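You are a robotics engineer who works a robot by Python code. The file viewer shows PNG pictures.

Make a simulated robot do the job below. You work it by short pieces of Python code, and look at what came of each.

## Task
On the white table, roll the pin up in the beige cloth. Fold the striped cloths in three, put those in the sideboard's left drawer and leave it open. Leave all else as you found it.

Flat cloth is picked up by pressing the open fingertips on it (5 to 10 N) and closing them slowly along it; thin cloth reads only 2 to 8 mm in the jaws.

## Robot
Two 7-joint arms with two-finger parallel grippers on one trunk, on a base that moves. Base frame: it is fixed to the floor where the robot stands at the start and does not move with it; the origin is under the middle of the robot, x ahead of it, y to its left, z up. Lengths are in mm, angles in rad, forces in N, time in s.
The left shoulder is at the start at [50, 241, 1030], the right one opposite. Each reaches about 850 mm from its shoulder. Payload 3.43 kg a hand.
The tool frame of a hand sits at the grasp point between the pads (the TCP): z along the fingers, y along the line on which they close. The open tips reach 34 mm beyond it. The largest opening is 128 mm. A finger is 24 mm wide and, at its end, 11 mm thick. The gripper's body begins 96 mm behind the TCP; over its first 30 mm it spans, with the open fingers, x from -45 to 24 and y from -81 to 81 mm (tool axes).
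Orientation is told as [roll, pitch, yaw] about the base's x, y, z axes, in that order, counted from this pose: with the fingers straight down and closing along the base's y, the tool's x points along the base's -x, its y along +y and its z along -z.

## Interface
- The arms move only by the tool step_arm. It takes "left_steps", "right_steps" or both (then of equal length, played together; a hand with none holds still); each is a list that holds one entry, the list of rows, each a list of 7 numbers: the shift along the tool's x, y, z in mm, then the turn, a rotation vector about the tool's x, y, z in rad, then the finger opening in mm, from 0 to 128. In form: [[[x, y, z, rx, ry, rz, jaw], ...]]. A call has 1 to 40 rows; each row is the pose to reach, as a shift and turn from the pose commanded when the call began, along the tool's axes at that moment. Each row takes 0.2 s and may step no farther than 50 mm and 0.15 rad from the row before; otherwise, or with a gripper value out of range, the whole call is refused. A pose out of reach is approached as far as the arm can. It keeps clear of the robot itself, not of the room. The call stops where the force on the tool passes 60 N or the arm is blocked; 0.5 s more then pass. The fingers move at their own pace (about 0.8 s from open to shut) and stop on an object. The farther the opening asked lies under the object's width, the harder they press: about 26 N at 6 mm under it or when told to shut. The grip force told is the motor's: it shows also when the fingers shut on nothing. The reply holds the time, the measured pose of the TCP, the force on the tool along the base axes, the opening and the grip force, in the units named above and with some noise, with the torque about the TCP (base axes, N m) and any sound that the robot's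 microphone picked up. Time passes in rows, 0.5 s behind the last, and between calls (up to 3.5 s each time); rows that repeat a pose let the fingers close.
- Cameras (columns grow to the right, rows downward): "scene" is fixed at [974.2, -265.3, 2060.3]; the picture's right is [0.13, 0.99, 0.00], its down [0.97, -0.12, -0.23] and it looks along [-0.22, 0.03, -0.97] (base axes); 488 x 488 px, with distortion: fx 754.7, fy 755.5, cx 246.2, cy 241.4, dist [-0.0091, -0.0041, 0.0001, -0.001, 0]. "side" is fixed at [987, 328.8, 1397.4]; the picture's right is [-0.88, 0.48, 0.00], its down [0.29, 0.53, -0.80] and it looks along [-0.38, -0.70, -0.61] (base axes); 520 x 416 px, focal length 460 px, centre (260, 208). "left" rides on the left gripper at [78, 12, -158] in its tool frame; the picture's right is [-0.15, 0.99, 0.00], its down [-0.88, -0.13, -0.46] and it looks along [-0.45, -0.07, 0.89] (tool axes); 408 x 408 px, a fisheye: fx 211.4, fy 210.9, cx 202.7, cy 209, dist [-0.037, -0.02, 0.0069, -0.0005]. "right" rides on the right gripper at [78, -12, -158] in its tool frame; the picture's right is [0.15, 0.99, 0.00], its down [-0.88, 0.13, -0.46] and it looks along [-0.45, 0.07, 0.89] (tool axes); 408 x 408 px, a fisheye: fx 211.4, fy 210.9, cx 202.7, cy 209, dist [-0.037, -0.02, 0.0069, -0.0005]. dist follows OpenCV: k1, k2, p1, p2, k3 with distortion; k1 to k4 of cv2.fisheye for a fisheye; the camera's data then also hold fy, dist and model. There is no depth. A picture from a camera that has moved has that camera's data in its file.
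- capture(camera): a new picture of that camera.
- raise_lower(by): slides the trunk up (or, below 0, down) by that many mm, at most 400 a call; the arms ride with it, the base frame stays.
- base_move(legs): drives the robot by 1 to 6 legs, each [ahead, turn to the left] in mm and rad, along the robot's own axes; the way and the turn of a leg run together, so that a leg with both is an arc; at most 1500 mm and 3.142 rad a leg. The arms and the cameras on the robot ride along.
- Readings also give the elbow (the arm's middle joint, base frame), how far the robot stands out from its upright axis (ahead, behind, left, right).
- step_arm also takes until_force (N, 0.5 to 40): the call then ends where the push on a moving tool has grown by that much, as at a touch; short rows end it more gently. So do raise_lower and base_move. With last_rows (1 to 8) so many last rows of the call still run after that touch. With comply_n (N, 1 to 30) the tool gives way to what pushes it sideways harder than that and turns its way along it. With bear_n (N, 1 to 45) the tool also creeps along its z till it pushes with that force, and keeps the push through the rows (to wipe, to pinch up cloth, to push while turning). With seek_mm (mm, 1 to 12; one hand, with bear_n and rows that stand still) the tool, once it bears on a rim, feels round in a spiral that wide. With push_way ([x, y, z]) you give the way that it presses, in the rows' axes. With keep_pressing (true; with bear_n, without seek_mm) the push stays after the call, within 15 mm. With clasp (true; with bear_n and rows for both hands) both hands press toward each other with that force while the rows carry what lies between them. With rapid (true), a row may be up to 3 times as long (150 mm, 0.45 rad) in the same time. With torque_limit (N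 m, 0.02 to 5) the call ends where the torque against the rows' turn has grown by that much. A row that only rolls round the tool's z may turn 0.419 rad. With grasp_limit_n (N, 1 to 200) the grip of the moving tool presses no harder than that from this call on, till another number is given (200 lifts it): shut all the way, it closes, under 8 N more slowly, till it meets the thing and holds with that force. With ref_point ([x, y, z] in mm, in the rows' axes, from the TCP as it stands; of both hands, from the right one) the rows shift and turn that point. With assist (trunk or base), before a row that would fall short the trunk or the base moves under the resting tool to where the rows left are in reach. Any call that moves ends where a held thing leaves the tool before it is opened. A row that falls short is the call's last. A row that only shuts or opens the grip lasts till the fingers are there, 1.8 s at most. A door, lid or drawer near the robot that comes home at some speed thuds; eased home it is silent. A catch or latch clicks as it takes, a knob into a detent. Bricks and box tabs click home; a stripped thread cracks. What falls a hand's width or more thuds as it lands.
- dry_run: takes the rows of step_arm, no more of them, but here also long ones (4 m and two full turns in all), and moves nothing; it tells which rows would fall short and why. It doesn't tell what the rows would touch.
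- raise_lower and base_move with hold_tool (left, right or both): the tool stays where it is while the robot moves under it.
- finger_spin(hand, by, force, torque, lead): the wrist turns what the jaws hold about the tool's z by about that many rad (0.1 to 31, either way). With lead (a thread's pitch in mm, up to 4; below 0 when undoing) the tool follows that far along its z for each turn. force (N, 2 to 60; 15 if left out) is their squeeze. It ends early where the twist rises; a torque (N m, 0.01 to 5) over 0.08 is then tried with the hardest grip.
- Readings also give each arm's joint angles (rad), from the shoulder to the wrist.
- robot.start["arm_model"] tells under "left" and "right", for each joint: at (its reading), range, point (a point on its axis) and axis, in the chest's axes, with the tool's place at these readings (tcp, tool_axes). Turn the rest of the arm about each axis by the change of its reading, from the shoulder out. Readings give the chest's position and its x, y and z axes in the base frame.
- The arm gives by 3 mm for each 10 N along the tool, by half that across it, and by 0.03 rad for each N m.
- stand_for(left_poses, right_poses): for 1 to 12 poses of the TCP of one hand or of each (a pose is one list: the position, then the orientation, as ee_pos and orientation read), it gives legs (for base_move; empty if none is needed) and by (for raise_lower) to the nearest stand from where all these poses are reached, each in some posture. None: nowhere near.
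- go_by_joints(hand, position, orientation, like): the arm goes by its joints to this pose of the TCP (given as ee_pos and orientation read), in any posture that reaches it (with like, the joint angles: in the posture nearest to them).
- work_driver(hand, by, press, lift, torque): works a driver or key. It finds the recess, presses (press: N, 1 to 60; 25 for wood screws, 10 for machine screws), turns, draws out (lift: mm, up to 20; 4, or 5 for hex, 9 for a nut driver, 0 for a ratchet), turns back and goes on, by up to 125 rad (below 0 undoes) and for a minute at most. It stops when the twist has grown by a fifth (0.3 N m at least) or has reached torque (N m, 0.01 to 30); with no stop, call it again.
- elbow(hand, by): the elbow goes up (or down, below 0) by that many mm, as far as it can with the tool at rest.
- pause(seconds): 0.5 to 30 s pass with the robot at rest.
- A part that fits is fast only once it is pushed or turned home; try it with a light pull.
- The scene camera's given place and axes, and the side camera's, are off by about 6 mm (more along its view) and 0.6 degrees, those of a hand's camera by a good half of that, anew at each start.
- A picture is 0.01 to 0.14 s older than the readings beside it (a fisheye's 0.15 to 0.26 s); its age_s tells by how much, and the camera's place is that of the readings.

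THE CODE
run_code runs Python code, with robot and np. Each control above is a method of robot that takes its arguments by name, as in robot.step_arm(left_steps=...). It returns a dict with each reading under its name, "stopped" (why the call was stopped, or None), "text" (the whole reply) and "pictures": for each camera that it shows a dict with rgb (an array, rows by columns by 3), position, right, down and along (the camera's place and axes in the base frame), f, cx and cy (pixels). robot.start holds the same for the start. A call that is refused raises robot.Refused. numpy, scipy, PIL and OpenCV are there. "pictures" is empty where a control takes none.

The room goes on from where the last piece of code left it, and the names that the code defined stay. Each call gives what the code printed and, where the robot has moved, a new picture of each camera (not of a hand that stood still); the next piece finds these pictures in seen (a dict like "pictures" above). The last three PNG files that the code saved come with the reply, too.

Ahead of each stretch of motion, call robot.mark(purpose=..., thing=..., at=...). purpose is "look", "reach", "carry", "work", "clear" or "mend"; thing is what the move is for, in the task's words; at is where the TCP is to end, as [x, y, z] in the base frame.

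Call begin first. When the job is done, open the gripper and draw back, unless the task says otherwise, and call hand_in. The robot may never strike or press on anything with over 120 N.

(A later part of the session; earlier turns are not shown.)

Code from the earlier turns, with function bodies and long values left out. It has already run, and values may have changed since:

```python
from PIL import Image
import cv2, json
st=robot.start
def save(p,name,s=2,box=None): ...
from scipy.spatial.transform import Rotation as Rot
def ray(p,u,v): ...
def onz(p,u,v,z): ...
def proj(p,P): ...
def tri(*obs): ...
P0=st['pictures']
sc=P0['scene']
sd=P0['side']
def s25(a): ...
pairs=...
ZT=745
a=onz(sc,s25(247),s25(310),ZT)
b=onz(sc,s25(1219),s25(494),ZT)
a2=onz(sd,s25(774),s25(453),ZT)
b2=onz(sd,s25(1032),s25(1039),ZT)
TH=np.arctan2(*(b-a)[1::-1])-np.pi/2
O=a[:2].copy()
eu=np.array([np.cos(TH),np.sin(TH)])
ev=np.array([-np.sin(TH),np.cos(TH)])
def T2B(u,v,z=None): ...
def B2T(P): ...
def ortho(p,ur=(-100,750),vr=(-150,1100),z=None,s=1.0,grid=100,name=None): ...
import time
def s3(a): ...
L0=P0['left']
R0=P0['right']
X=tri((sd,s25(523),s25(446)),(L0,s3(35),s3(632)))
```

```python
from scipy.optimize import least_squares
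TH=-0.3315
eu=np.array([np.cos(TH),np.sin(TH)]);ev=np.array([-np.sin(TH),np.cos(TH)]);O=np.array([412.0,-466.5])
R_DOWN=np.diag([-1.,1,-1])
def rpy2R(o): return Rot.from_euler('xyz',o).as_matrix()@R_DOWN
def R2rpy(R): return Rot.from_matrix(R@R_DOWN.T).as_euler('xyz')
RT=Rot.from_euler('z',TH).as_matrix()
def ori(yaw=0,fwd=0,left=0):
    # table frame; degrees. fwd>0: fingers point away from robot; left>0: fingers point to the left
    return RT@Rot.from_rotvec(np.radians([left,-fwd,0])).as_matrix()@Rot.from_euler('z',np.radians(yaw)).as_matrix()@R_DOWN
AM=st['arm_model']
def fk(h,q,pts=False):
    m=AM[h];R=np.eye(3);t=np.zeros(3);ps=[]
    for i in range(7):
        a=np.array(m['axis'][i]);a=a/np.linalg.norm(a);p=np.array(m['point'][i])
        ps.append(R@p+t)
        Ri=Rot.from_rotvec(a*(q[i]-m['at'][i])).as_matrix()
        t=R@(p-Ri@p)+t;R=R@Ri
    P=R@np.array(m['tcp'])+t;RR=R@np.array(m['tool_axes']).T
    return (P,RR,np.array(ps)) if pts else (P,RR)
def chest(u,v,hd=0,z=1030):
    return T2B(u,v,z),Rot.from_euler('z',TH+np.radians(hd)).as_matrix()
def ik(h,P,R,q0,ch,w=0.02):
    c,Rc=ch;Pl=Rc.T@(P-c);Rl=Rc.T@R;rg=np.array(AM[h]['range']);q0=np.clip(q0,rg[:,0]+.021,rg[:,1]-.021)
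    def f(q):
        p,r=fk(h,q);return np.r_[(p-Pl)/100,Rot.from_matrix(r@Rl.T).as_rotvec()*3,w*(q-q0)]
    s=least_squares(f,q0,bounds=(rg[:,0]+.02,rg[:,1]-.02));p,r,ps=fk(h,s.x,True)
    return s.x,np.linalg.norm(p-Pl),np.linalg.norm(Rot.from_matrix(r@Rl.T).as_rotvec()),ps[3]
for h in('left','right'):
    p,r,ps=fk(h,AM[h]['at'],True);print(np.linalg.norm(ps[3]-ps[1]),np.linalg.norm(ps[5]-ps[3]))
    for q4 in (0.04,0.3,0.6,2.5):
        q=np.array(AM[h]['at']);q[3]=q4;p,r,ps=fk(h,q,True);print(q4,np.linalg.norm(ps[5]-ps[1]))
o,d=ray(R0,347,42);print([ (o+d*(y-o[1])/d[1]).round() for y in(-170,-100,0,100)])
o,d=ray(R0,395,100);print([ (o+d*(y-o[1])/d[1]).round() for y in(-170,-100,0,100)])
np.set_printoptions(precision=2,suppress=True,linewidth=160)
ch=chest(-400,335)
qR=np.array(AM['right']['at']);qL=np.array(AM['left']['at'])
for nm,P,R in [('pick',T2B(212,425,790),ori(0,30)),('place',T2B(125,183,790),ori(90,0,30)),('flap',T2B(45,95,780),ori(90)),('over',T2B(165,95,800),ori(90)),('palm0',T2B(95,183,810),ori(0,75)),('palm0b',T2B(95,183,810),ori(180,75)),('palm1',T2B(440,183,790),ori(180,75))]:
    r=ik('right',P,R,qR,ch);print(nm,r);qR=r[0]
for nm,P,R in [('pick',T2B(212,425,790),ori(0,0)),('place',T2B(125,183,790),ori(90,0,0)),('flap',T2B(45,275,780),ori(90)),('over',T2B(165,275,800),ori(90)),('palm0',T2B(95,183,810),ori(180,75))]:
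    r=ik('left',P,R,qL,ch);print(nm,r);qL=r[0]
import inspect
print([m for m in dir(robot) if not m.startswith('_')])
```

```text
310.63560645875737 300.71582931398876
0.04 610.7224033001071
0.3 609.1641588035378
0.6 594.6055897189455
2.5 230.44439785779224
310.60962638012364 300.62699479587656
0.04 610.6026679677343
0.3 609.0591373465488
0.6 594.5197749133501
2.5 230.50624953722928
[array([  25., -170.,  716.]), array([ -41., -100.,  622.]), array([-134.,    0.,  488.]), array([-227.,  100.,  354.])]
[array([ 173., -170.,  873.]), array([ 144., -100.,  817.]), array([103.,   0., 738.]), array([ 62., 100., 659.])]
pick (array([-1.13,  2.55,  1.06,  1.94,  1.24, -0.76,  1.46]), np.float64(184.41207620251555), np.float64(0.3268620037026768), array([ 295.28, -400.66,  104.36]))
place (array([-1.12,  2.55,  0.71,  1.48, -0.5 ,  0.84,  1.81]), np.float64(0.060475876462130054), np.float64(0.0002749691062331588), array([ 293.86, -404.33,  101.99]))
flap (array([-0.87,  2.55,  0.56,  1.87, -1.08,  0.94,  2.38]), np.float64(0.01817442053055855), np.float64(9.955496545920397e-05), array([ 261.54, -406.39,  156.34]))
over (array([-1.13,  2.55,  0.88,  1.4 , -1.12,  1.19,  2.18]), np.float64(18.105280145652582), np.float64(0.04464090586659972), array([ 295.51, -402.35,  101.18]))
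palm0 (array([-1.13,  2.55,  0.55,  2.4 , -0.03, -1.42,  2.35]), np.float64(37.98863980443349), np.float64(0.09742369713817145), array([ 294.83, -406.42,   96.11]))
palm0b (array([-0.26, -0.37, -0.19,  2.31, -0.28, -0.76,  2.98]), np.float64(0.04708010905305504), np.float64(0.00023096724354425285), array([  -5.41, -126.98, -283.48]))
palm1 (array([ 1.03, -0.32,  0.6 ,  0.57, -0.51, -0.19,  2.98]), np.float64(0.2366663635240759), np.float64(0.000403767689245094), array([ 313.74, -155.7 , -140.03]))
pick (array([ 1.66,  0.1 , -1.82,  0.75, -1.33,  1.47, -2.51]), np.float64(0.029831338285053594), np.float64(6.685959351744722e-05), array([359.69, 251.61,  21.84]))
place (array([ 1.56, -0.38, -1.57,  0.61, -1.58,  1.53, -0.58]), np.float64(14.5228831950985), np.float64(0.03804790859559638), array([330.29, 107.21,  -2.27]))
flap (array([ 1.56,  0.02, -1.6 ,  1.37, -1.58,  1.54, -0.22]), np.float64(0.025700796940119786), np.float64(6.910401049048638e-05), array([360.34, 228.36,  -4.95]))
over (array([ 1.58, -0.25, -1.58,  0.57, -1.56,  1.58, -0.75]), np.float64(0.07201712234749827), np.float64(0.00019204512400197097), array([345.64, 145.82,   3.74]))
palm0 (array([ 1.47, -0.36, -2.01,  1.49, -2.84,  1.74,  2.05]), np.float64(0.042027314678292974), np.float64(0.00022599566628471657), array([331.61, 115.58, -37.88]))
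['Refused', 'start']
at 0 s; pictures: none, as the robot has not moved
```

```python
# sill edge: plane from scene line & plane from side line
def plane(p,a,b):
    o,d1=ray(p,*a);o,d2=ray(p,*b);n=np.cross(d1,d2);return n/np.linalg.norm(n),o
n1,o1=plane(sc,(s25(0),s25(1118)),(s25(470),s25(1219)))
for px in [(205,115),(100,360),(5,590),(205,128),(5,630)]:
    o,d=ray(sd,s25(px[0]),s25(px[1]));t=((o1-o)@n1)/(d@n1);print(px,B2T(o+t*d).round())
NAT={'left':np.array([1.0,0.5,-0.6,1.5,-0.5,1.3,0.0]),'right':np.array([1.0,0.5,0.6,1.5,0.5,1.3,0.0])}
for U in(-400,-370):
  ch=chest(U,335)
  print('stand',U)
  q=NAT['right']
  for nm,P,R in [('flap',T2B(45,95,780),ori(90)),('over',T2B(165,95,800),ori(90)),('palm0',T2B(95,183,810),ori(180,75)),('palm1',T2B(440,183,790),ori(180,75))]:
    r=ik('right',P,R,q,ch);print(nm,r[0],round(r[1]),round(r[2],2),r[3]);q=r[0]
  q=NAT['left']
  for nm,P,R in [('pick',T2B(212,425,790),ori(180,0)),('place',T2B(125,183,790),ori(270,0,0)),('flap',T2B(45,275,780),ori(270)),('over',T2B(165,275,800),ori(270))]:
    r=ik('left',P,R,q,ch);print(nm,r[0],round(r[1]),round(r[2],2),r[3]);q=r[0]
ortho(sc,ur=(-20,440),vr=(-20,520),s=2.2,grid=50,name='a.png');
```

```text
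(205, 115) [ 579. -522.  948.]
(100, 360) [577.  86. 951.]
(5, 590) [577. 363. 949.]
(205, 128) [ 580. -511.  936.]
(5, 630) [579. 378. 931.]
stand -400
flap [ 0.57 -0.38  0.34  1.78  2.52  1.99  1.09] 82 0.17 [ 222.03 -132.09 -234.47]
over [ 1.14 -0.38  0.69  1.17  2.27  1.99  1.12] 17 0.0 [ 322.09 -137.71 -108.34]
palm0 [ 0.02  0.35 -0.58  2.31  2.62  1.1   0.76] 0 0.0 [  73.52 -337.92 -294.22]
palm1 [ 1.01 -0.02 -0.5   0.57  2.68  0.35  0.91] 0 0.0 [ 322.16 -226.39 -148.95]
pick [ 1.55  0.11 -1.54  0.75 -1.6   1.57  0.65] 0 0.0 [360.3  254.65  -4.75]
place [ 1.56 -0.38 -1.57  0.61 -1.58  1.53  2.56] 15 0.04 [330.29 107.21  -2.58]
flap [ 1.55  0.02 -1.59  1.37 -1.58  1.54  2.92] 0 0.0 [360.32 228.39  -5.76]
over [ 1.58 -0.25 -1.57  0.57 -1.56  1.58  2.39] 0 0.0 [345.66 145.88   3.47]
stand -370
flap [ 0.37 -0.38  0.23  2.    2.58  1.99  1.12] 83 0.23 [ 172.23 -130.05 -263.03]
over [ 1.1  -0.38  0.7   1.22  2.26  1.99  1.08] 43 0.01 [ 318.16 -137.78 -117.78]
palm0 [-0.05  0.38 -0.62  2.39  2.55  1.12  0.79] 0 0.0 [  50.91 -346.78 -292.11]
palm1 [ 0.87  0.07 -0.54  0.89  2.79  0.5   0.84] 0 0.0 [ 298.38 -251.46 -186.22]
pick [ 1.52  0.22 -1.49  1.01 -1.65  1.61  0.79] 0 0.0 [356.65 288.95 -12.99]
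place [ 1.56 -0.38 -1.57  0.69 -1.58  1.56  2.64] 4 0.01 [330.28 107.21  -2.9 ]
flap [ 1.84 -0.01 -1.92  1.5  -1.26  1.25  2.98] 0 0.0 [350.76 219.98  74.78]
over [ 1.74 -0.16 -1.89  0.86 -1.22  1.42  2.54] 0 0.0 [350.13 174.18  44.04]
at 0 s; pictures: a.png
```

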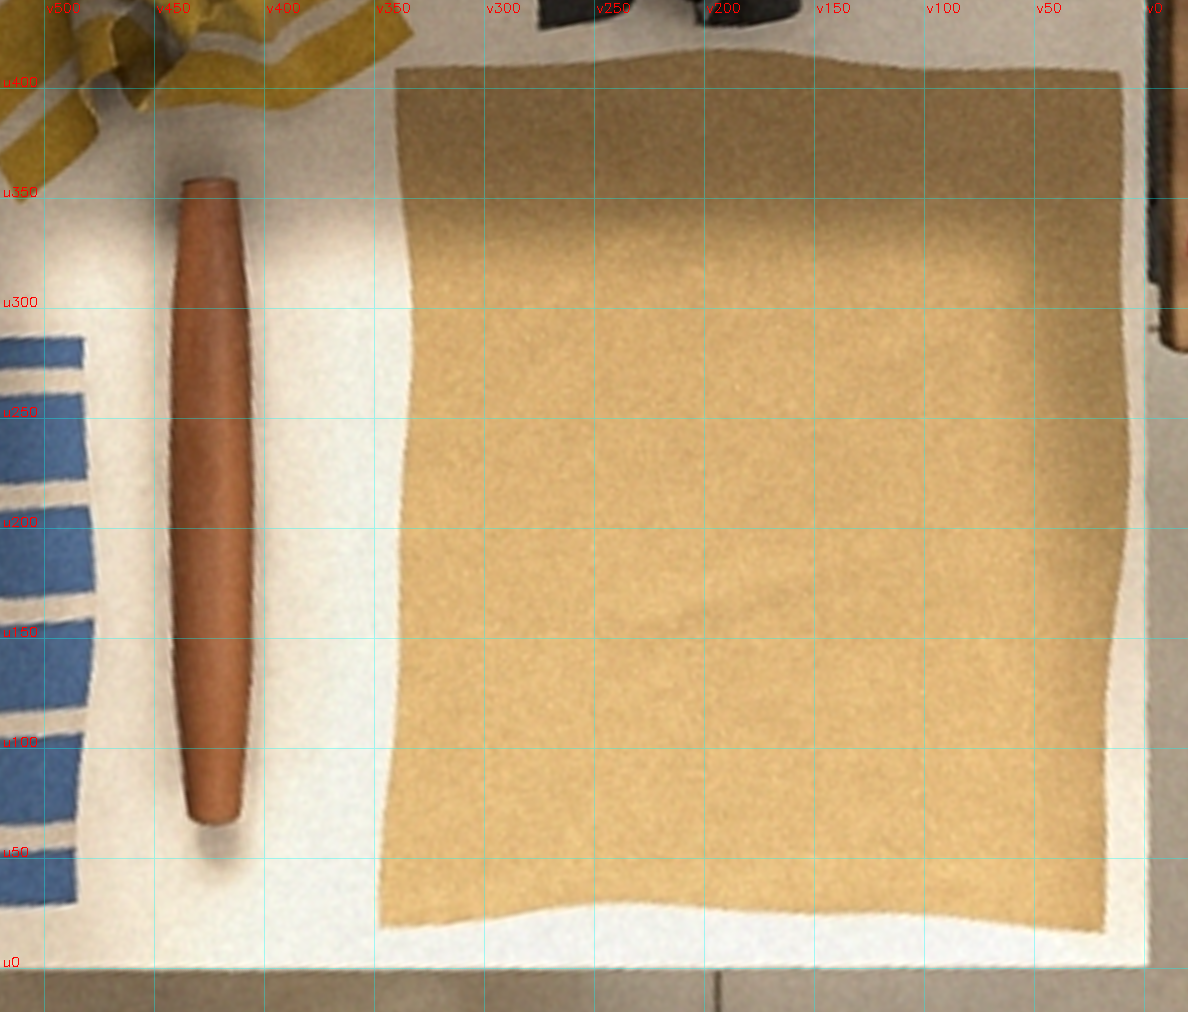

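```python
from scipy.interpolate import PchipInterpolator, CubicHermiteSpline
S=dict(st)
def upd(r,quiet=False):
    for k,v in r.items():
        if k not in('pictures','text'): S[k]=v
    S['text']=r.get('text')
    if not quiet: show(r)
    return r
def pose(h): return np.array(S[h+'_ee_pos'],float),rpy2R(S[h+'_orientation'])
def tp(h): return B2T(S[h+'_ee_pos'])
def base():
    x,y,hd=S['robot x, y, heading'];t=B2T([x,y]);return t[0],t[1],np.degrees(hd-TH)
def curch(): return np.array(S['chest position'],float),np.array(S['chest axes'],float).T
def show(r=None):
    print('t',S['clock'],'stopped',S.get('stopped'),'base',np.round(base(),1),'chest z',S['chest position'][2])
    for h in('left','right'):
        P,R=pose(h);Rt=RT.T@R
        print(' ',h[0],tp(h).round(1),'z',Rt[:,2].round(2),'x',Rt[:,0].round(2),'F',(RT.T@np.array(S[h+'_force'])).round(1),'w',S[h+'_width'],'g',S[h+'_grasp_force'],'q',np.round(S[h+'_joint angles'],2))
    if r is not None:
        known=('clock','left_','right_','trunk travel','robot x','stands out','chest ')
        ex=[l for l in r.get('text','').split('\n') if l.strip() and not l.startswith(known)]
        if ex: print('  |',' | '.join(ex)[:700])
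def start_pose(h,comp=False):
    P,R=pose(h)
    if comp:
        F=R.T@np.array(S[h+'_force'],float);P=P-R@(F*np.array([.15,.15,.3]))
    return P,R
def torows(h,path,comp=False,ref=None):
    P0_,R0_=ref if ref is not None else start_pose(h,comp)
    return [[*map(float,R0_.T@(P-P0_)),*map(float,Rot.from_matrix(R0_.T@R).as_rotvec()),float(np.clip(j,0,128))] for P,R,j in path]
JAW={'left':128.,'right':128.}
def traj(keys,v=42,w=0.135,comp=False,hold=0,minrows=1,durs=None):
    # keys: hand -> list of (P,R,jaw); smooth path from the present pose
    K={h:[(*start_pose(h,comp),JAW[h])]+list(k) for h,k in keys.items()}
    n=len(next(iter(K.values())))
    d=np.zeros(n-1)
    for h,k in K.items():
        for i in range(n-1):
            d[i]=max(d[i],np.linalg.norm(k[i+1][0]-k[i][0])/v,Rot.from_matrix(k[i][1].T@k[i+1][1]).magnitude()/w,0.5)
    d[0]+=0.5;d[-1]+=0.7
    if durs is not None:
        for i,x in enumerate(durs):
            if x: d[i]=max(d[i],x)
    t=np.r_[0,np.cumsum(d)]
    N=max(int(np.ceil(t[-1])),minrows)
    def spl(y):
        y=np.array(y,float);dy=PchipInterpolator(t,y).derivative()(t);dy[0]*=0.35;dy[-1]*=0.25
        return CubicHermiteSpline(t,y,dy)
    while True:
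        ts=np.linspace(0,t[-1],N+1);out={};ok=True
        for h,k in K.items():
            Pt=spl([RT.T@x[0] for x in k])(ts)@RT.T;J=np.interp(ts,t,[x[2] for x in k])
            ang=np.r_[0,np.cumsum([Rot.from_matrix(k[i][1].T@k[i+1][1]).magnitude() for i in range(n-1)])]
            A=spl(ang)(ts);Rs=[]
            for tt,a in zip(ts,A):
                i=min(np.searchsorted(t,tt,side='right')-1,n-2);den=ang[i+1]-ang[i]
                f=np.clip((a-ang[i])/den,0,1) if den>1e-9 else 0
                Rs.append(k[i][1]@Rot.from_rotvec(f*Rot.from_matrix(k[i][1].T@k[i+1][1]).as_rotvec()).as_matrix())
            if np.linalg.norm(np.diff(Pt,axis=0),axis=1).max()>min(49,v*1.3) or max(Rot.from_matrix(Rs[i].T@Rs[i+1]).magnitude() for i in range(N))>0.147: ok=False
            out[h]=[(Pt[i],Rs[i],J[i]) for i in range(1,N+1)];out[h]+=[out[h][-1]]*hold
        if ok: return out
        N+=1
def run(paths,comp=False,dry=False,quiet=False,**kw):
    args={h+'_steps':[torows(h,p,comp)] for h,p in paths.items()}
    if dry:
        r=robot.dry_run(**args);print('DRY',len(next(iter(paths.values()))),'rows:',r['text'][:900]);return r
    r=robot.step_arm(**args,**kw)
    for h,p in paths.items(): JAW[h]=p[-1][2]
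    return upd(r,quiet)
def go(left=None,right=None,v=42,w=0.135,comp=False,hold=0,dry=False,quiet=False,minrows=1,durs=None,**kw):
    keys={h:k for h,k in(('left',left),('right',right)) if k is not None}
    return run(traj(keys,v,w,comp,hold,minrows,durs),comp,dry,quiet,**kw)
def W(u,v,z,R,j): return (T2B(u,v,z),R,j)
def mark(purpose,thing,P): robot.mark(purpose=purpose,thing=thing,at=[float(x) for x in np.round(P,1)])
def cap(c):
    r=robot.capture(camera=c);return r['pictures'][c]
mark('reach','pin',T2B(212,425,790))
t0=time.time()
r=upd(robot.base_move(legs=[[150,-0.50]]))
print(time.time()-t0); print(r['text'])
```

```text
t 2.0 stopped None base [-394.8  320.5   -9. ] chest z 1029.8
  l [116.8 289.  973.2] z [ 0.  0. -1.] x [-0.99  0.16  0.  ] F [ 0.3 -0.5 -0.7] w 128.0 g 0.1 q [ 2.01  0.22 -1.67  1.2  -1.17  1.72 -2.15]
  r [ -95.2 -177.6  941.8] z [ 0.  0. -1.] x [-0.99  0.16  0.  ] F [ 0.5 -1.   0.2] w 128.0 g 0.1 q [-0.09  1.97  0.27  1.82  2.   -1.62  0.33]
1.3376731872558594
clock: 2.0
left_ee_pos: [616.5, -231.2, 973.2]
left_orientation: [0.0, 0.0, -0.491]
left_force: [0.1, -0.6, -0.7]
left_ft_torque: [0.17, -0.04, 0.17]
left_width: 128.0
left_grasp_force: 0.1
left_joint angles: [2.007, 0.215, -1.674, 1.204, -1.169, 1.717, -2.147]
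left_elbow: [573.0, 62.0, 1158.0]
right_ee_pos: [264.2, -603.5, 941.8]
right_orientation: [0.0, 0.0, -0.491]
right_force: [0.2, -1.1, 0.2]
right_ft_torque: [0.27, 0.03, -0.06]
right_width: 128.0
right_grasp_force: 0.1
right_joint angles: [-0.093, 1.972, 0.267, 1.817, 2.0, -1.623, 0.33]
right_elbow: [-28.0, -538.0, 1154.0]
trunk travel left (down, up): [-201.0, 200.0]
robot x, y, heading: [143.0, -35.0, -0.489]
stands out: [550.0, 280.0, 350.0, 590.0]
chest position: [147.0, -37.4, 1029.8]
chest axes: [[0.8824, -0.4705, 0.0], [0.4705, 0.8824, 0.0001], [-0.0001, -0.0001, 1.0]]
at 2 s; pictures: scene, right, left, side
```

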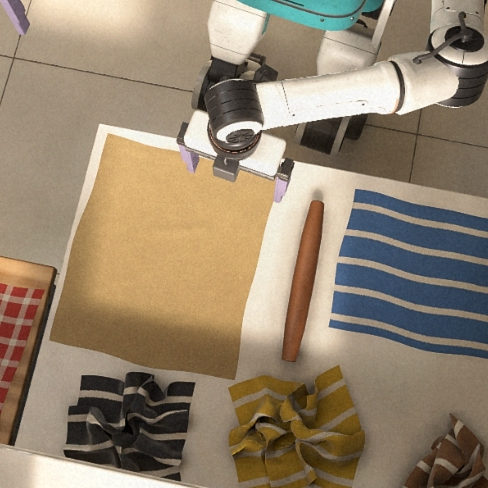

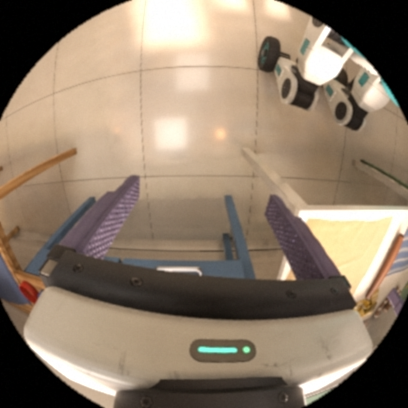

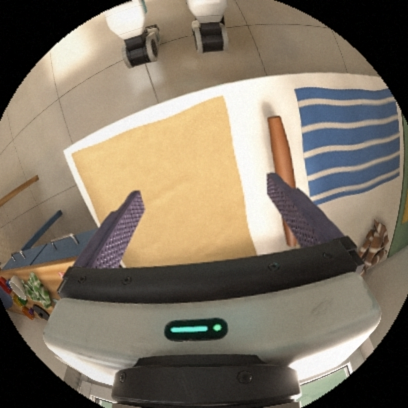

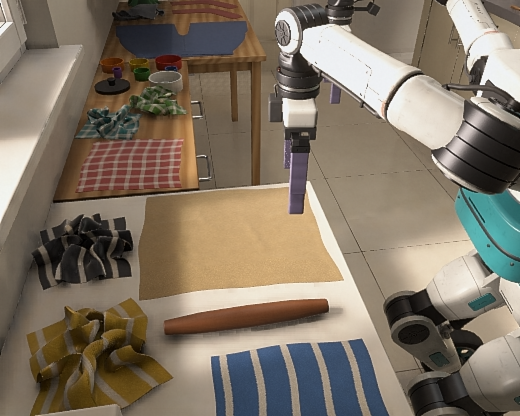

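```python
P1=dict(seen);S1=dict(S)
save(P1['left'],'a.png',3.5,(30,60,408,290))
save(P1['side'],'b.png',4,(200,100,520,330))
ortho(P1['left'],ur=(-100,700),vr=(-100,1100),name='c.png');
```

```text
at 2 s; pictures: a.png, b.png, c.png
```

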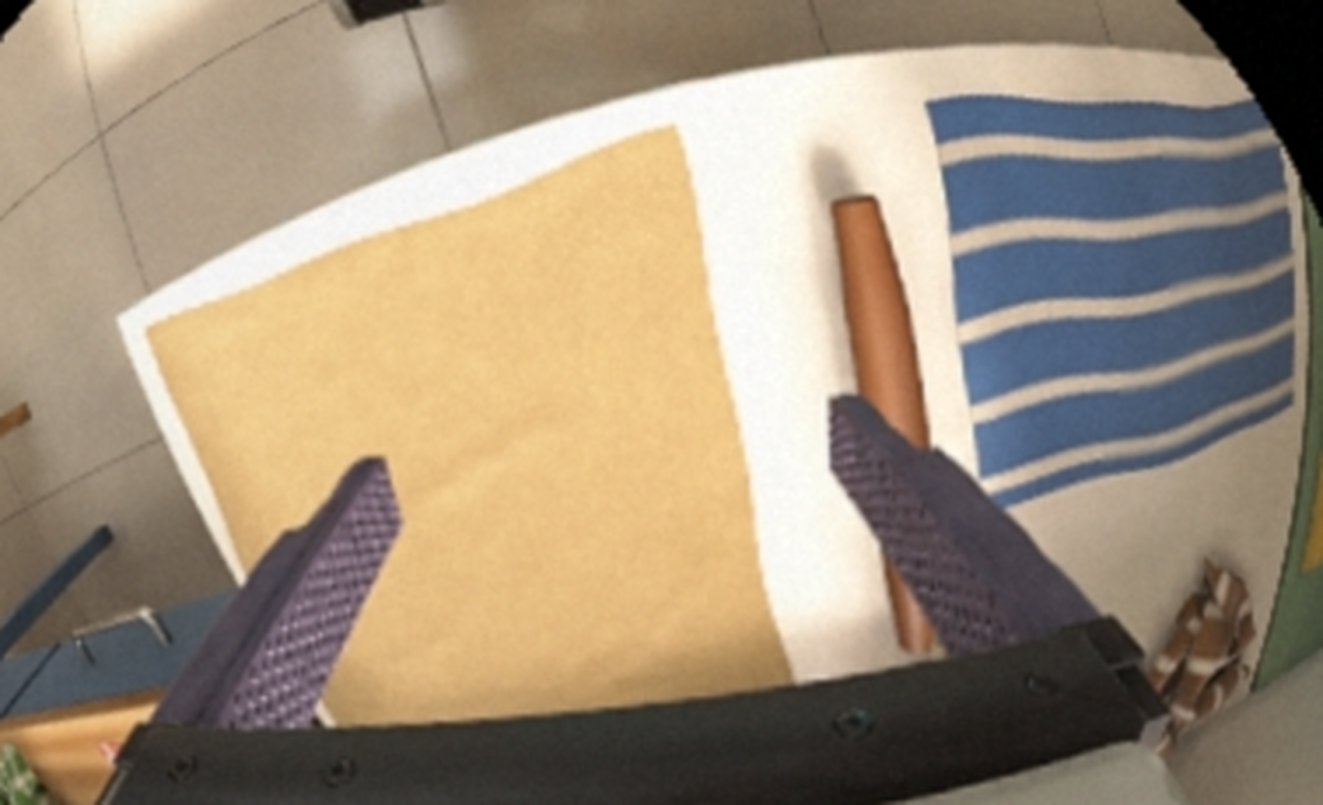

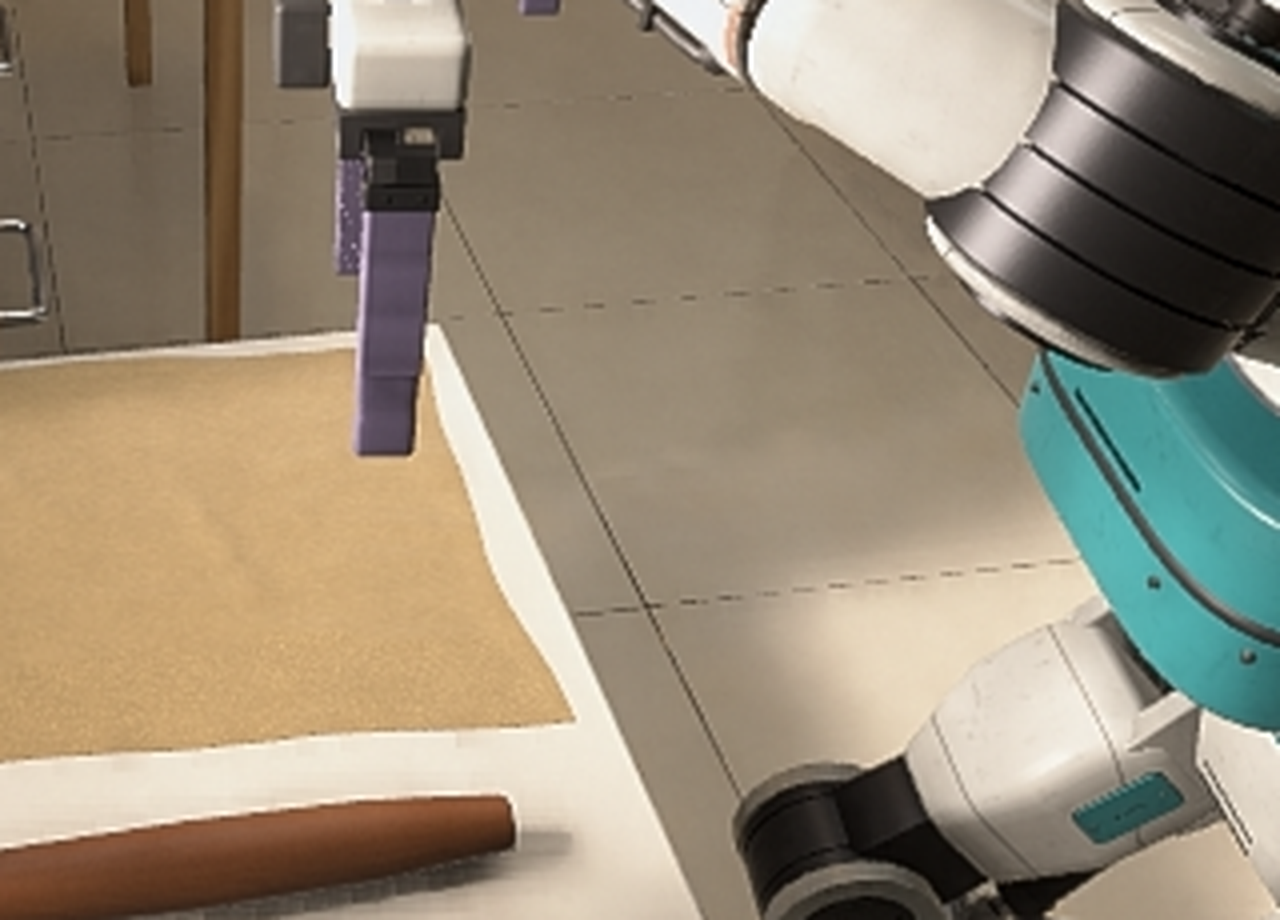

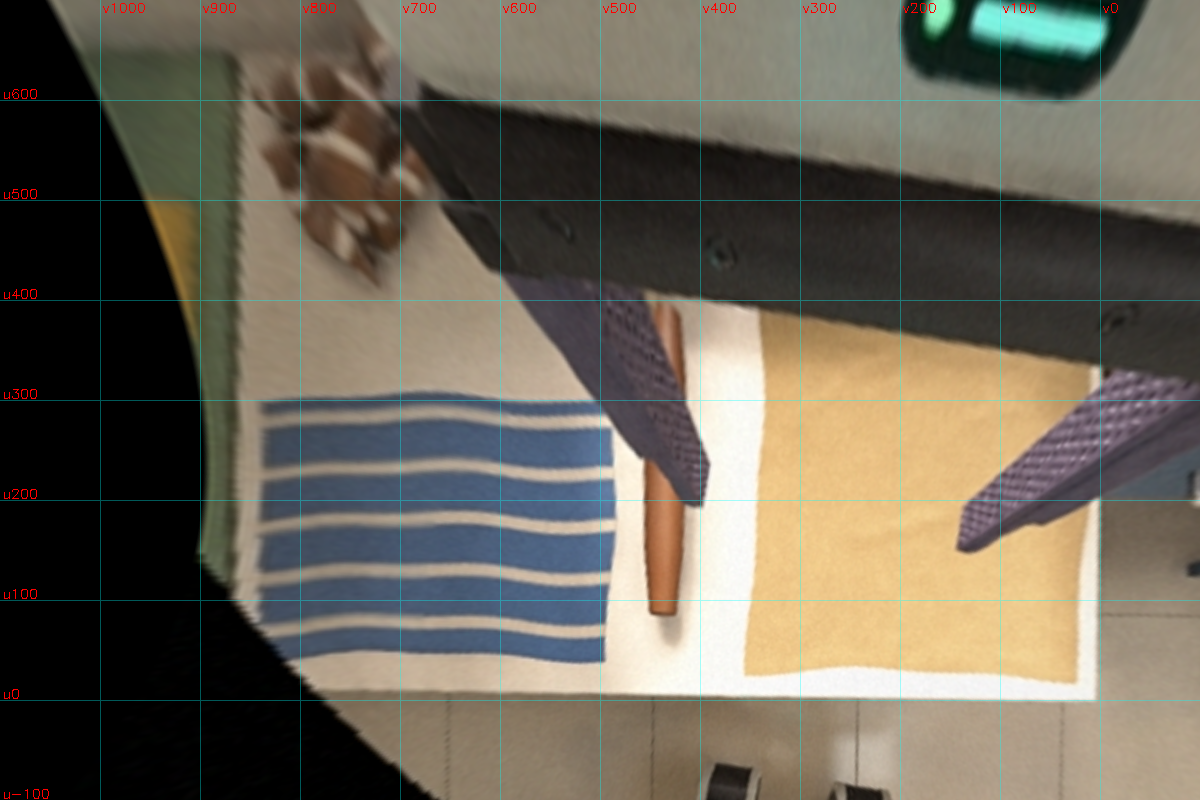

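```python
def px(a,s,off=(0,0)): return ((a[0]+.5)/s-.5+off[0],(a[1]+.5)/s-.5+off[1])
CORR={k:np.zeros(6) for k in('scene','side','left','right')}
def fix(p,name,c=None):
    if p.get('fixed'): return p
    c=CORR[name] if c is None else c
    A=np.array([p['right'],p['down'],p['along']],float).T
    U_,_,Vt=np.linalg.svd(A);A=U_@Vt
    A2=A@Rot.from_rotvec(c[3:]).as_matrix()
    q=dict(p);q['position']=np.array(p['position'])+A@c[:3];q['right'],q['down'],q['along']=A2.T;q['fixed']=True
    return q
OBS=[] # (cam name, picture, feature, pixel)
for k,(a,b) in pairs.items():
    if k in('table corner','beige NR','beige NL','beige FL','beige FR','blue NR','blue FR','yel','yel2','blk'):
        OBS+= [('scene',sc,k,px(a,2.5)),('side',sd,k,px(b,2.5))]
for k,a in {'table corner':(117,319),'beige NR':(146,330),'beige NL':(677,123),'blue NR':(924,102)}.items(): OBS.append(('left',P1['left'],k,px(a,3.5,(30,60))))
for k,a in {'table corner':(42,502),'beige NR':(51,520),'beige NL':(340,573),'blue NR':(532,622)}.items(): OBS.append(('left',L0,k,px(a,3)))
for k,a in {'table corner':(577,553),'beige NR':(598,597)}.items(): OBS.append(('right',R0,k,px(a,3)))
KNOWN=[] # (cam, picture, point, pixel)
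def tipP(Sx,h,x,y):
    P=np.array(Sx[h+'_ee_pos']);R=rpy2R(Sx[h+'_orientation']);return P+R@np.array([x,y,34.])
KNOWN+=[('side',P1['side'],tipP(S1,'left',0,75),px((385,456),4,(200,100))),
 ('side',sd,tipP(st,'right',0,75),px((880,349),2.5)),('side',sd,tipP(st,'right',0,-64),px((795,286),2.5)),('side',sd,tipP(st,'left',0,-64),px((1070,602),2.5)),
 ('scene',sc,tipP(st,'left',-12,-69.5),px((897,258),2.5)),('scene',sc,tipP(st,'left',-12,69.5),px((1117,228),2.5)),('scene',sc,tipP(st,'right',-12,69.5),px((324,155),2.5)),('scene',sc,tipP(st,'right',-12,-69.5),px((112,181),2.5))]
def bundle():
    feats=sorted({o[2] for o in OBS});names=list(CORR)
    x0=np.r_[np.zeros(24),745,np.concatenate([onz(*[(o[1],*o[3]) for o in OBS if o[2]==f][0],745)[:2] for f in feats])]
    sig=np.r_[[4,4,7,.007,.007,.007]*2,[2,2,3,.004,.004,.004]*2]
    def f(x,v=False):
        C={n:x[6*i:6*i+6] for i,n in enumerate(names)};res=[]
        for n,p,k,uv in OBS:
            i=feats.index(k);e=proj(fix(p,n,C[n]),np.r_[x[25+2*i:27+2*i],x[24]])-uv;res+=list(e/0.5)
            if v:print(n,k,e.round(1),end='; ')
        for n,p,P,uv in KNOWN:
            e=proj(fix(p,n,C[n]),P)-uv;res+=list(e/0.7)
            if v:print(n,'tip',e.round(1),end='; ')
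        res+=list(x[:24]/sig)
        if ZMEAS: res.append((x[24]-ZMEAS)/0.5)
        return np.array(res)
    s=least_squares(f,x0,x_scale=np.r_[sig,np.ones(len(x0)-24)*3]);f(s.x,True);print()
    cov=np.linalg.inv(s.jac.T@s.jac);print('z',s.x[24],np.sqrt(cov[24,24]))
    for i,n in enumerate(names): CORR[n]=s.x[6*i:6*i+6];print(n,CORR[n][:3],np.degrees(CORR[n][3:]))
    for i,k in enumerate(feats): print(k,B2T(s.x[25+2*i:27+2*i]).round(1),end='; ')
    return s.x[24]
ZMEAS=None
ZT=bundle()
scf=fix(sc,'scene');sdf=fix(sd,'side')
print();print('edge',B2T(onz(scf,s25(247),s25(310),ZT)),B2T(onz(scf,s25(1219),s25(494),ZT)))
for k in('pin near','pin far'):
    a,b=pairs[k];print(k,B2T(tri((scf,*px(a,2.5)),(sdf,*px(b,2.5)))[0]))
ortho(scf,ur=(40,400),vr=(370,480),z=ZT+19,s=3,grid=20,name='a.png');
```

```text
scene table corner [ 0.4 -0.7]; side table corner [-0.3 -0.2]; scene beige NR [0.3 0.2]; side beige NR [-0.7  0.2]; scene beige NL [ 0.1 -0. ]; side beige NL [ 0. -0.]; scene beige FL [-0.3 -0. ]; side beige FL [0.1 0.4]; scene beige FR [-0.3 -0. ]; side beige FR [0.1 0.6]; scene blue NR [ 0.1 -0.3]; side blue NR [-0.7 -0.4]; scene blue FR [-0.1 -0.3]; side blue FR [-0.3  0.2]; scene yel [-0.2  0.2]; side yel [0.3 0.1]; scene yel2 [ 0.1 -0.2]; side yel2 [-0.3 -0.1]; scene blk [0.3 0.6]; side blk [ 0.5 -0.6]; left table corner [-0.5  0.2]; left beige NR [ 0.2 -0.1]; left beige NL [-0.6  0.3]; left blue NR [ 0.3 -0.4]; left table corner [-1.  -0.1]; left beige NR [0.4 0.1]; left beige NL [ 0.8 -0. ]; left blue NR [ 0.2 -0.1]; right table corner [0.2 0.8]; right beige NR [-0.2 -0.9]; side tip [-1.   0.5]; side tip [ 1.7 -0.5]; side tip [0.3 0.3]; side tip [ 1.3 -0.4]; scene tip [ 0.6 -0.2]; scene tip [-1.1  0.6]; scene tip [-0.4  0.1]; scene tip [-0.1  0.5]; 
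z 760.5580260563693 1.158668577217859
scene [-0.22  0.7  13.56] [0.09 0.24 0.59]
side [-1.09 -2.44  0.04] [ 0.25  0.11 -0.29]
left [ 0.37  0.46 -3.44] [ 0.09 -0.02 -0.4 ]
right [-0.35 -1.18  0.97] [ 0.11 -0.03 -0.01]
beige FL [404.6 343.6]; beige FR [400.5  21.5]; beige NL [ 23.2 354.2]; beige NR [18.7 33.6]; blk [422.2 279. ]; blue FR [286.6 483.4]; blue NR [ 35.1 489.8]; table corner [ 2.2 12.6]; yel [347.5 511.3]; yel2 [420. 335.]; 
edge [  3.62  12.2  760.56] [  6.7  723.1  760.56]
pin near [ 77.49 426.86 780.  ]
pin far [357.31 425.98 777.7 ]
at 2 s; pictures: a.png
```

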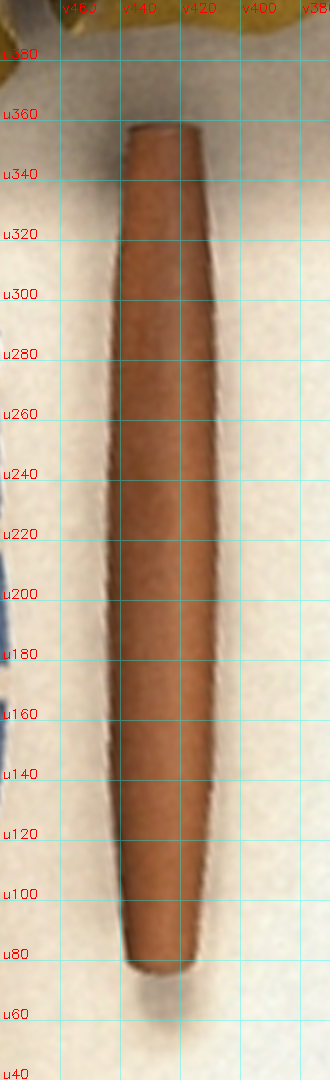

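```python
ZT=760.0
def orth(cam='scene',fresh=False,name='a.png',**kw):
    p=fix(cap(cam) if fresh or cam not in seen else seen[cam],cam);return ortho(p,name=name,**kw)
R=ori(0)
k=[W(212,420,865,R,66),W(217,426,801,R,62)]
go(left=k,dry=True)
k2=[W(217,426,850,R,0),W(128,200,835,ori(85),0),W(128,189,808,ori(90),0)]
go(left=k+k2,dry=True)
mark('reach','pin',k[-1][0])
go(left=k)
go(left=[W(217,426,801,R,20)],minrows=1)
```

```text
DRY 8 rows: every row is in reach
DRY 26 rows: every row is in reach
t 4.1 stopped None base [-394.4  320.4   -9. ] chest z 1029.1
  l [216.6 426.1 800.7] z [-0. -0. -1.] x [-1.  0.  0.] F [ 0.2 -0.  -0.1] w 61.4 g 0.0 q [ 1.73  0.48 -1.83  1.15 -1.36  1.45 -2.34]
  r [ -95.1 -177.6  941.9] z [ 0.  0. -1.] x [-0.99  0.16  0.  ] F [ 0.  -0.6 -0.7] w 128.0 g 0.0 q [-0.09  1.97  0.27  1.82  2.   -1.62  0.33]
  | left joints allow a turn about the tool's z of: [0.524, -5.411]
t 5.1 stopped None base [-394.4  320.4   -9. ] chest z 1029.1
  l [217.7 425.8 801.2] z [-0.  0. -1.] x [-1.   -0.01  0.  ] F [-0.6 -0.2 -0.5] w 37.0 g 26.1 q [ 1.73  0.47 -1.84  1.14 -1.36  1.46 -2.34]
  r [ -95.  -177.7  941.8] z [ 0.  0. -1.] x [-0.99  0.16  0.  ] F [-0.  -0.5 -0.8] w 128.0 g 0.0 q [-0.09  1.97  0.27  1.82  2.   -1.62  0.33]
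  | left joints allow a turn about the tool's z of: [0.524, -5.411]
at 5 s; pictures: scene, left, side
```

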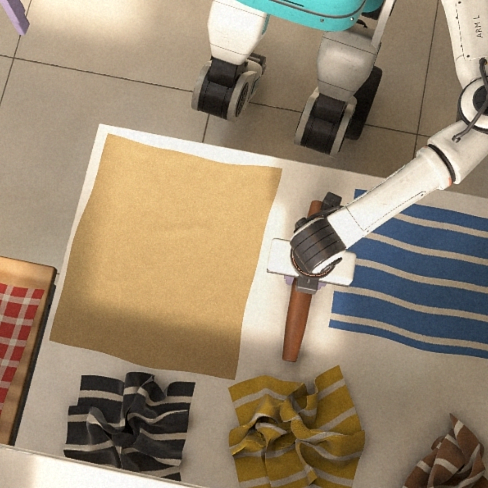

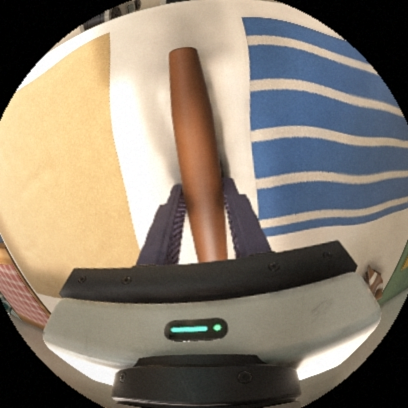

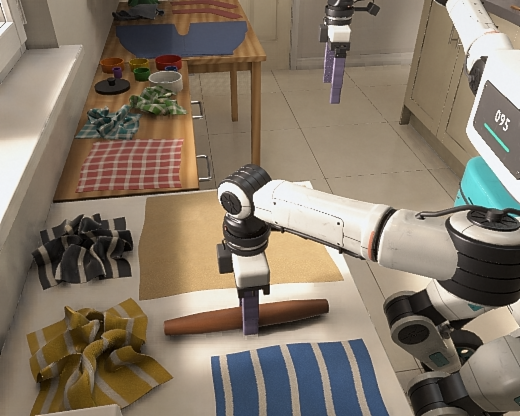

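```python
Rp=ori(88.8)
mark('carry','pin',T2B(133,189,802))
go(left=[W(214,420,835,ori(3),20),W(136,200,835,ori(84),20),W(133,189,809,Rp,20)],quiet=True)
go(left=[W(133,189,801,Rp,20)],v=4,until_force=5)
orth(fresh=True,ur=(-20,440),vr=(-20,420),s=2,grid=50);
```

```text
t 10.0 stopped None base [-394.4  320.4   -9. ] chest z 1029.6
  l [133.1 189.5 801.7] z [-0.  0. -1.] x [-0.02 -1.   -0.  ] F [ 0.1 -0.8  1.1] w 37.0 g 26.5 q [ 1.74 -0.11 -1.88  0.9  -1.23  1.43 -0.47]
  r [ -95.  -177.7  941.7] z [ 0.  0. -1.] x [-0.99  0.16  0.  ] F [ 0.2  0.7 -0.3] w 128.0 g 0.0 q [-0.09  1.97  0.27  1.82  2.   -1.62  0.33]
  | left joints allow a turn about the tool's z of: [2.443, -3.665]
at 10 s; pictures: scene, left, side, a.png
```

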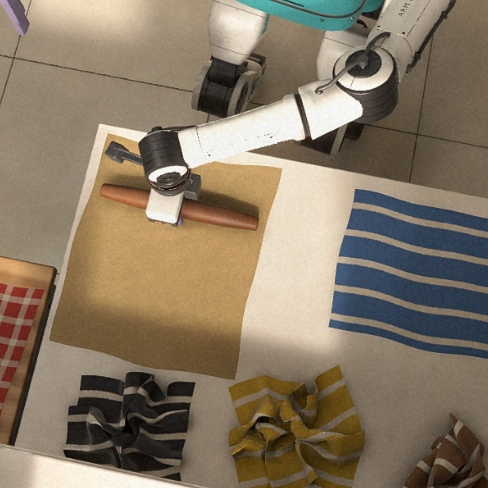

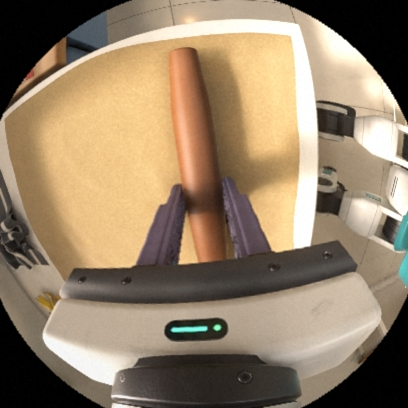

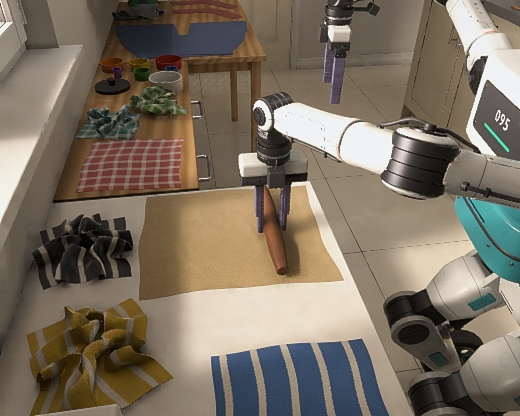

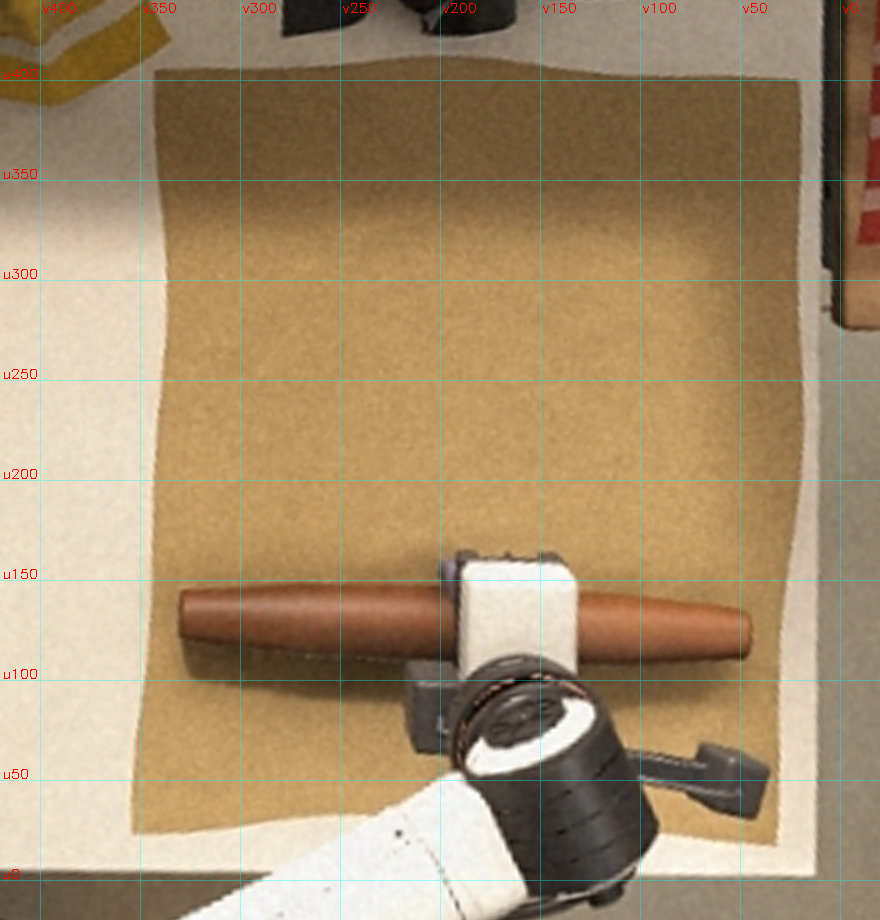

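```python
NAT={'left':np.array([1.5,0.4,-1.5,1.4,-1.5,1.55,0.0]),'right':np.array([1.5,0.4,1.5,1.4,-1.5,-1.55,-0.5])}
Rf=ori(90)
q,e,ea,el=ik('right',T2B(54,97,850),Rf,NAT['right'],curch());print(q,e,ea,el)
mark('clear','pin',T2B(56,287,815))
go(left=[W(133,189,801.7,Rp,58)],quiet=True)
go(left=[W(132,191,846,Rp,58),W(62,278,846,Rf,34),W(55.5,287,812,Rf,32)])
mark('reach','beige cloth',T2B(54,97,830))
r=upd(robot.go_by_joints(hand='right',position=list(T2B(54,97,850)),orientation=list(R2rpy(Rf)),like=list(q)))
```

```text
[ 2.18 -0.38  2.55  1.26 -2.31 -1.39 -2.17] 80.62589526456944 0.20306374106288191 [ 298.35 -136.32  154.28]
t 12.6 stopped None base [-394.4  320.4   -9. ] chest z 1029.2
  l [ 54.5 287.4 811.4] z [ 0.  0. -1.] x [-0. -1. -0.] F [ 0.8 -0.2  0.5] w 31.8 g 0.1 q [ 1.89  0.28 -1.92  1.65 -1.27  1.31 -0.15]
  r [ -95.1 -177.7  941.9] z [ 0.  0. -1.] x [-0.99  0.16  0.  ] F [-0.2  0.3  0.7] w 128.0 g 0.1 q [-0.09  1.97  0.27  1.82  2.   -1.62  0.33]
  | left joints allow a turn about the tool's z of: [2.793, -3.491]
t 16.2 stopped None base [-394.4  320.4   -9. ] chest z 1029.6
  l [ 54.7 287.  811.6] z [ 0.  0. -1.] x [-0. -1. -0.] F [ 0.5  1.  -0.5] w 31.8 g 0.0 q [ 1.89  0.28 -1.92  1.65 -1.27  1.31 -0.15]
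  r [ 54.   97.1 849.7] z [-0.   -0.01 -1.  ] x [ 0. -1.  0.] F [-0.8 -1.1 -1. ] w 128.0 g 0.0 q [ 1.52  0.59 -1.33  1.68  1.55 -1.79 -0.65]
at 16 s; pictures: scene, right, left, side
```

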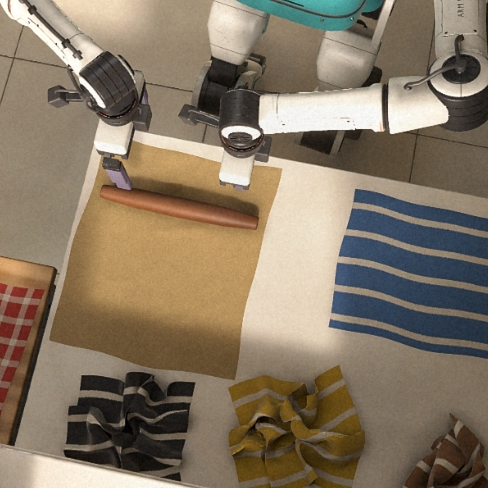

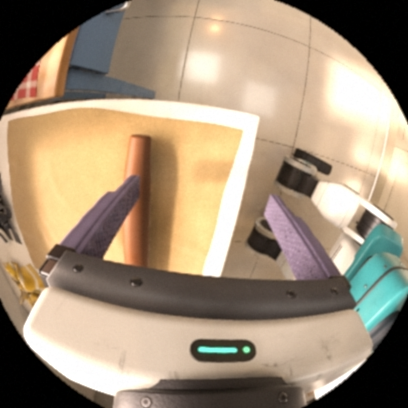

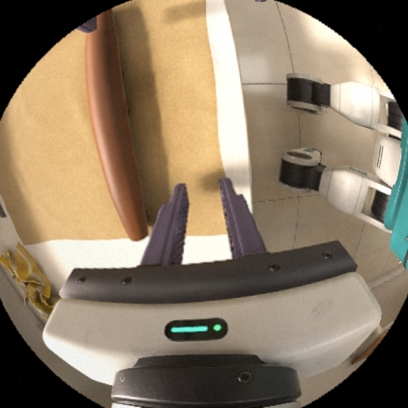

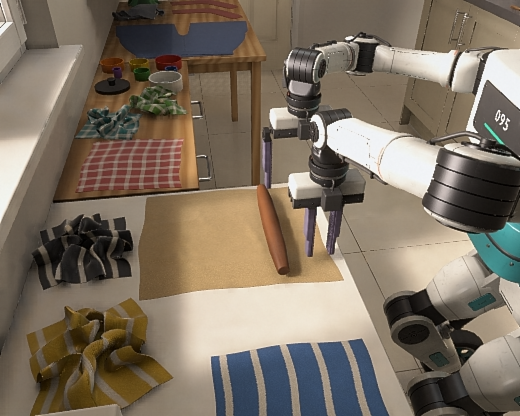

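```python
NAT['right']=np.array([1.5,0.5,-1.4,1.5,1.5,-1.6,0.])
def side_by(ims,name):
    H=max(i.shape[0] for i in ims);Image.fromarray(np.hstack([np.pad(i,((0,H-i.shape[0]),(0,6),(0,0))) for i in ims])).save(name)
side_by([orth('left',name=None,ur=(-20,200),vr=(150,380),s=3,grid=20),orth('right',name=None,ur=(-20,200),vr=(0,230),s=3,grid=20)],'a.png')
```

```text
at 16 s; pictures: a.png
```

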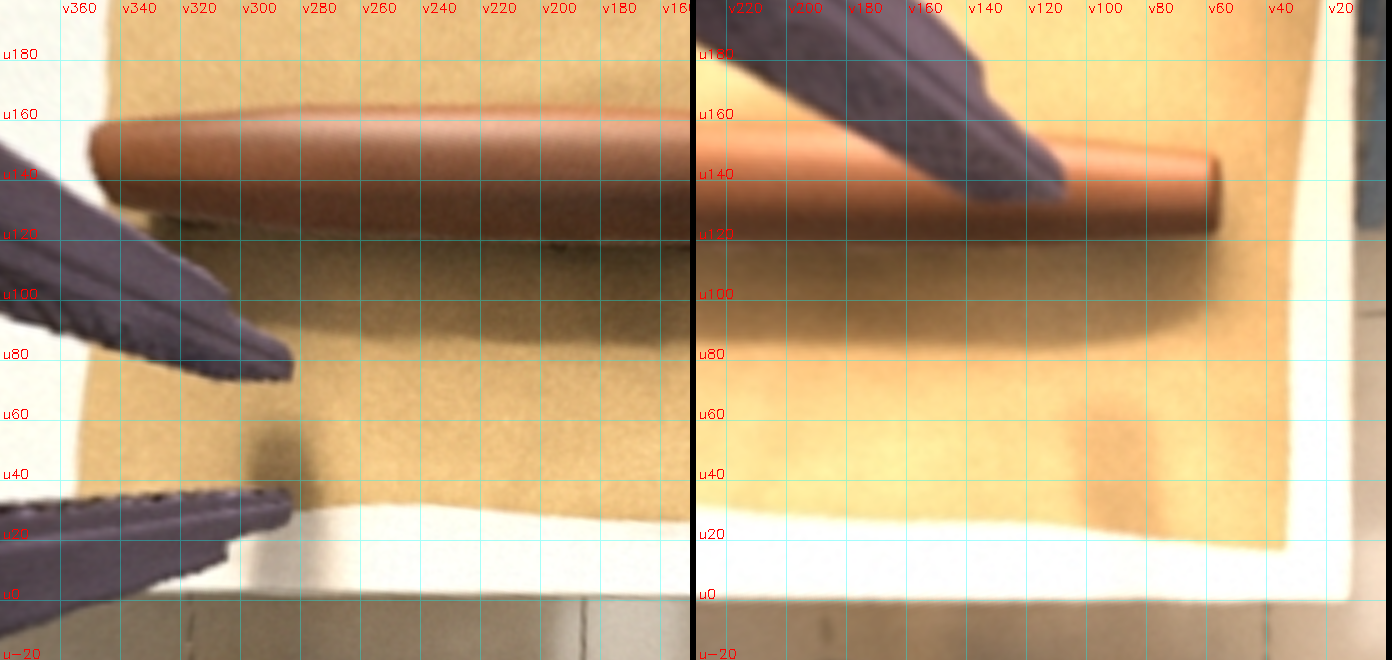

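```python
mark('reach','beige cloth',T2B(56,287,795))
go(left=[W(56,287,811,Rf,32),W(56,287,799,Rf,32)],right=[W(52,97,822,Rf,32),W(51,97,799,Rf,32)],v=14,quiet=True)
def pinch(hands,force=7,shift=None,settle=6,n=5,tail=3,to=0,quiet=False):
    # press, then close slowly; shift: hand -> table-frame (du,dv) of the TCP during closing
    args={}
    for h in hands:
        P,R=pose(h);j0=JAW[h];d=np.zeros(3)
        if shift and h in shift: d=R.T@(RT@np.r_[shift[h],0])
        rows=[[0,0,0,0,0,0,j0]]*settle
        for i in range(1,n+1+tail):
            f=min(i/n,1);g=min(max(i-0.5,0)/n,1)
            rows.append([*map(float,d*g),0,0,0,float(j0+(to-j0)*f)])
        args[h+'_steps']=[rows];JAW[h]=to
    return upd(robot.step_arm(**args,bear_n=force),quiet)
mark('work','beige cloth',T2B(70,287,795))
pinch(['left','right'],7,{'left':(13,0),'right':(13,0)})
side_by([np.array(Image.fromarray(cap(h)['rgb']).crop((120,120,290,280)).resize((680,640),Image.LANCZOS)) for h in('left','right')],'a.png')
```

```text
t 20.6 stopped None base [-394.4  320.4   -9. ] chest z 1029.7
  l [ 67.6 286.4 795.4] z [ 0.01 -0.01 -1.  ] x [ 0.   -1.    0.01] F [-3.4  0.9  6.7] w 1.9 g 26.1 q [ 1.85  0.28 -1.93  1.6  -1.3   1.29 -0.17]
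  r [ 63.4  97.5 795.3] z [ 0.  0. -1.] x [ 0. -1. -0.] F [-5.   0.2  5.8] w 1.9 g 25.6 q [ 1.42  0.59 -1.37  1.65  1.46 -1.7  -0.69]
  | left joints allow a turn about the tool's z of: [2.793, -3.491] | right joints allow a turn about the tool's z of: [3.665, -2.269]
at 21 s; pictures: scene, right, left, side, a.png
```

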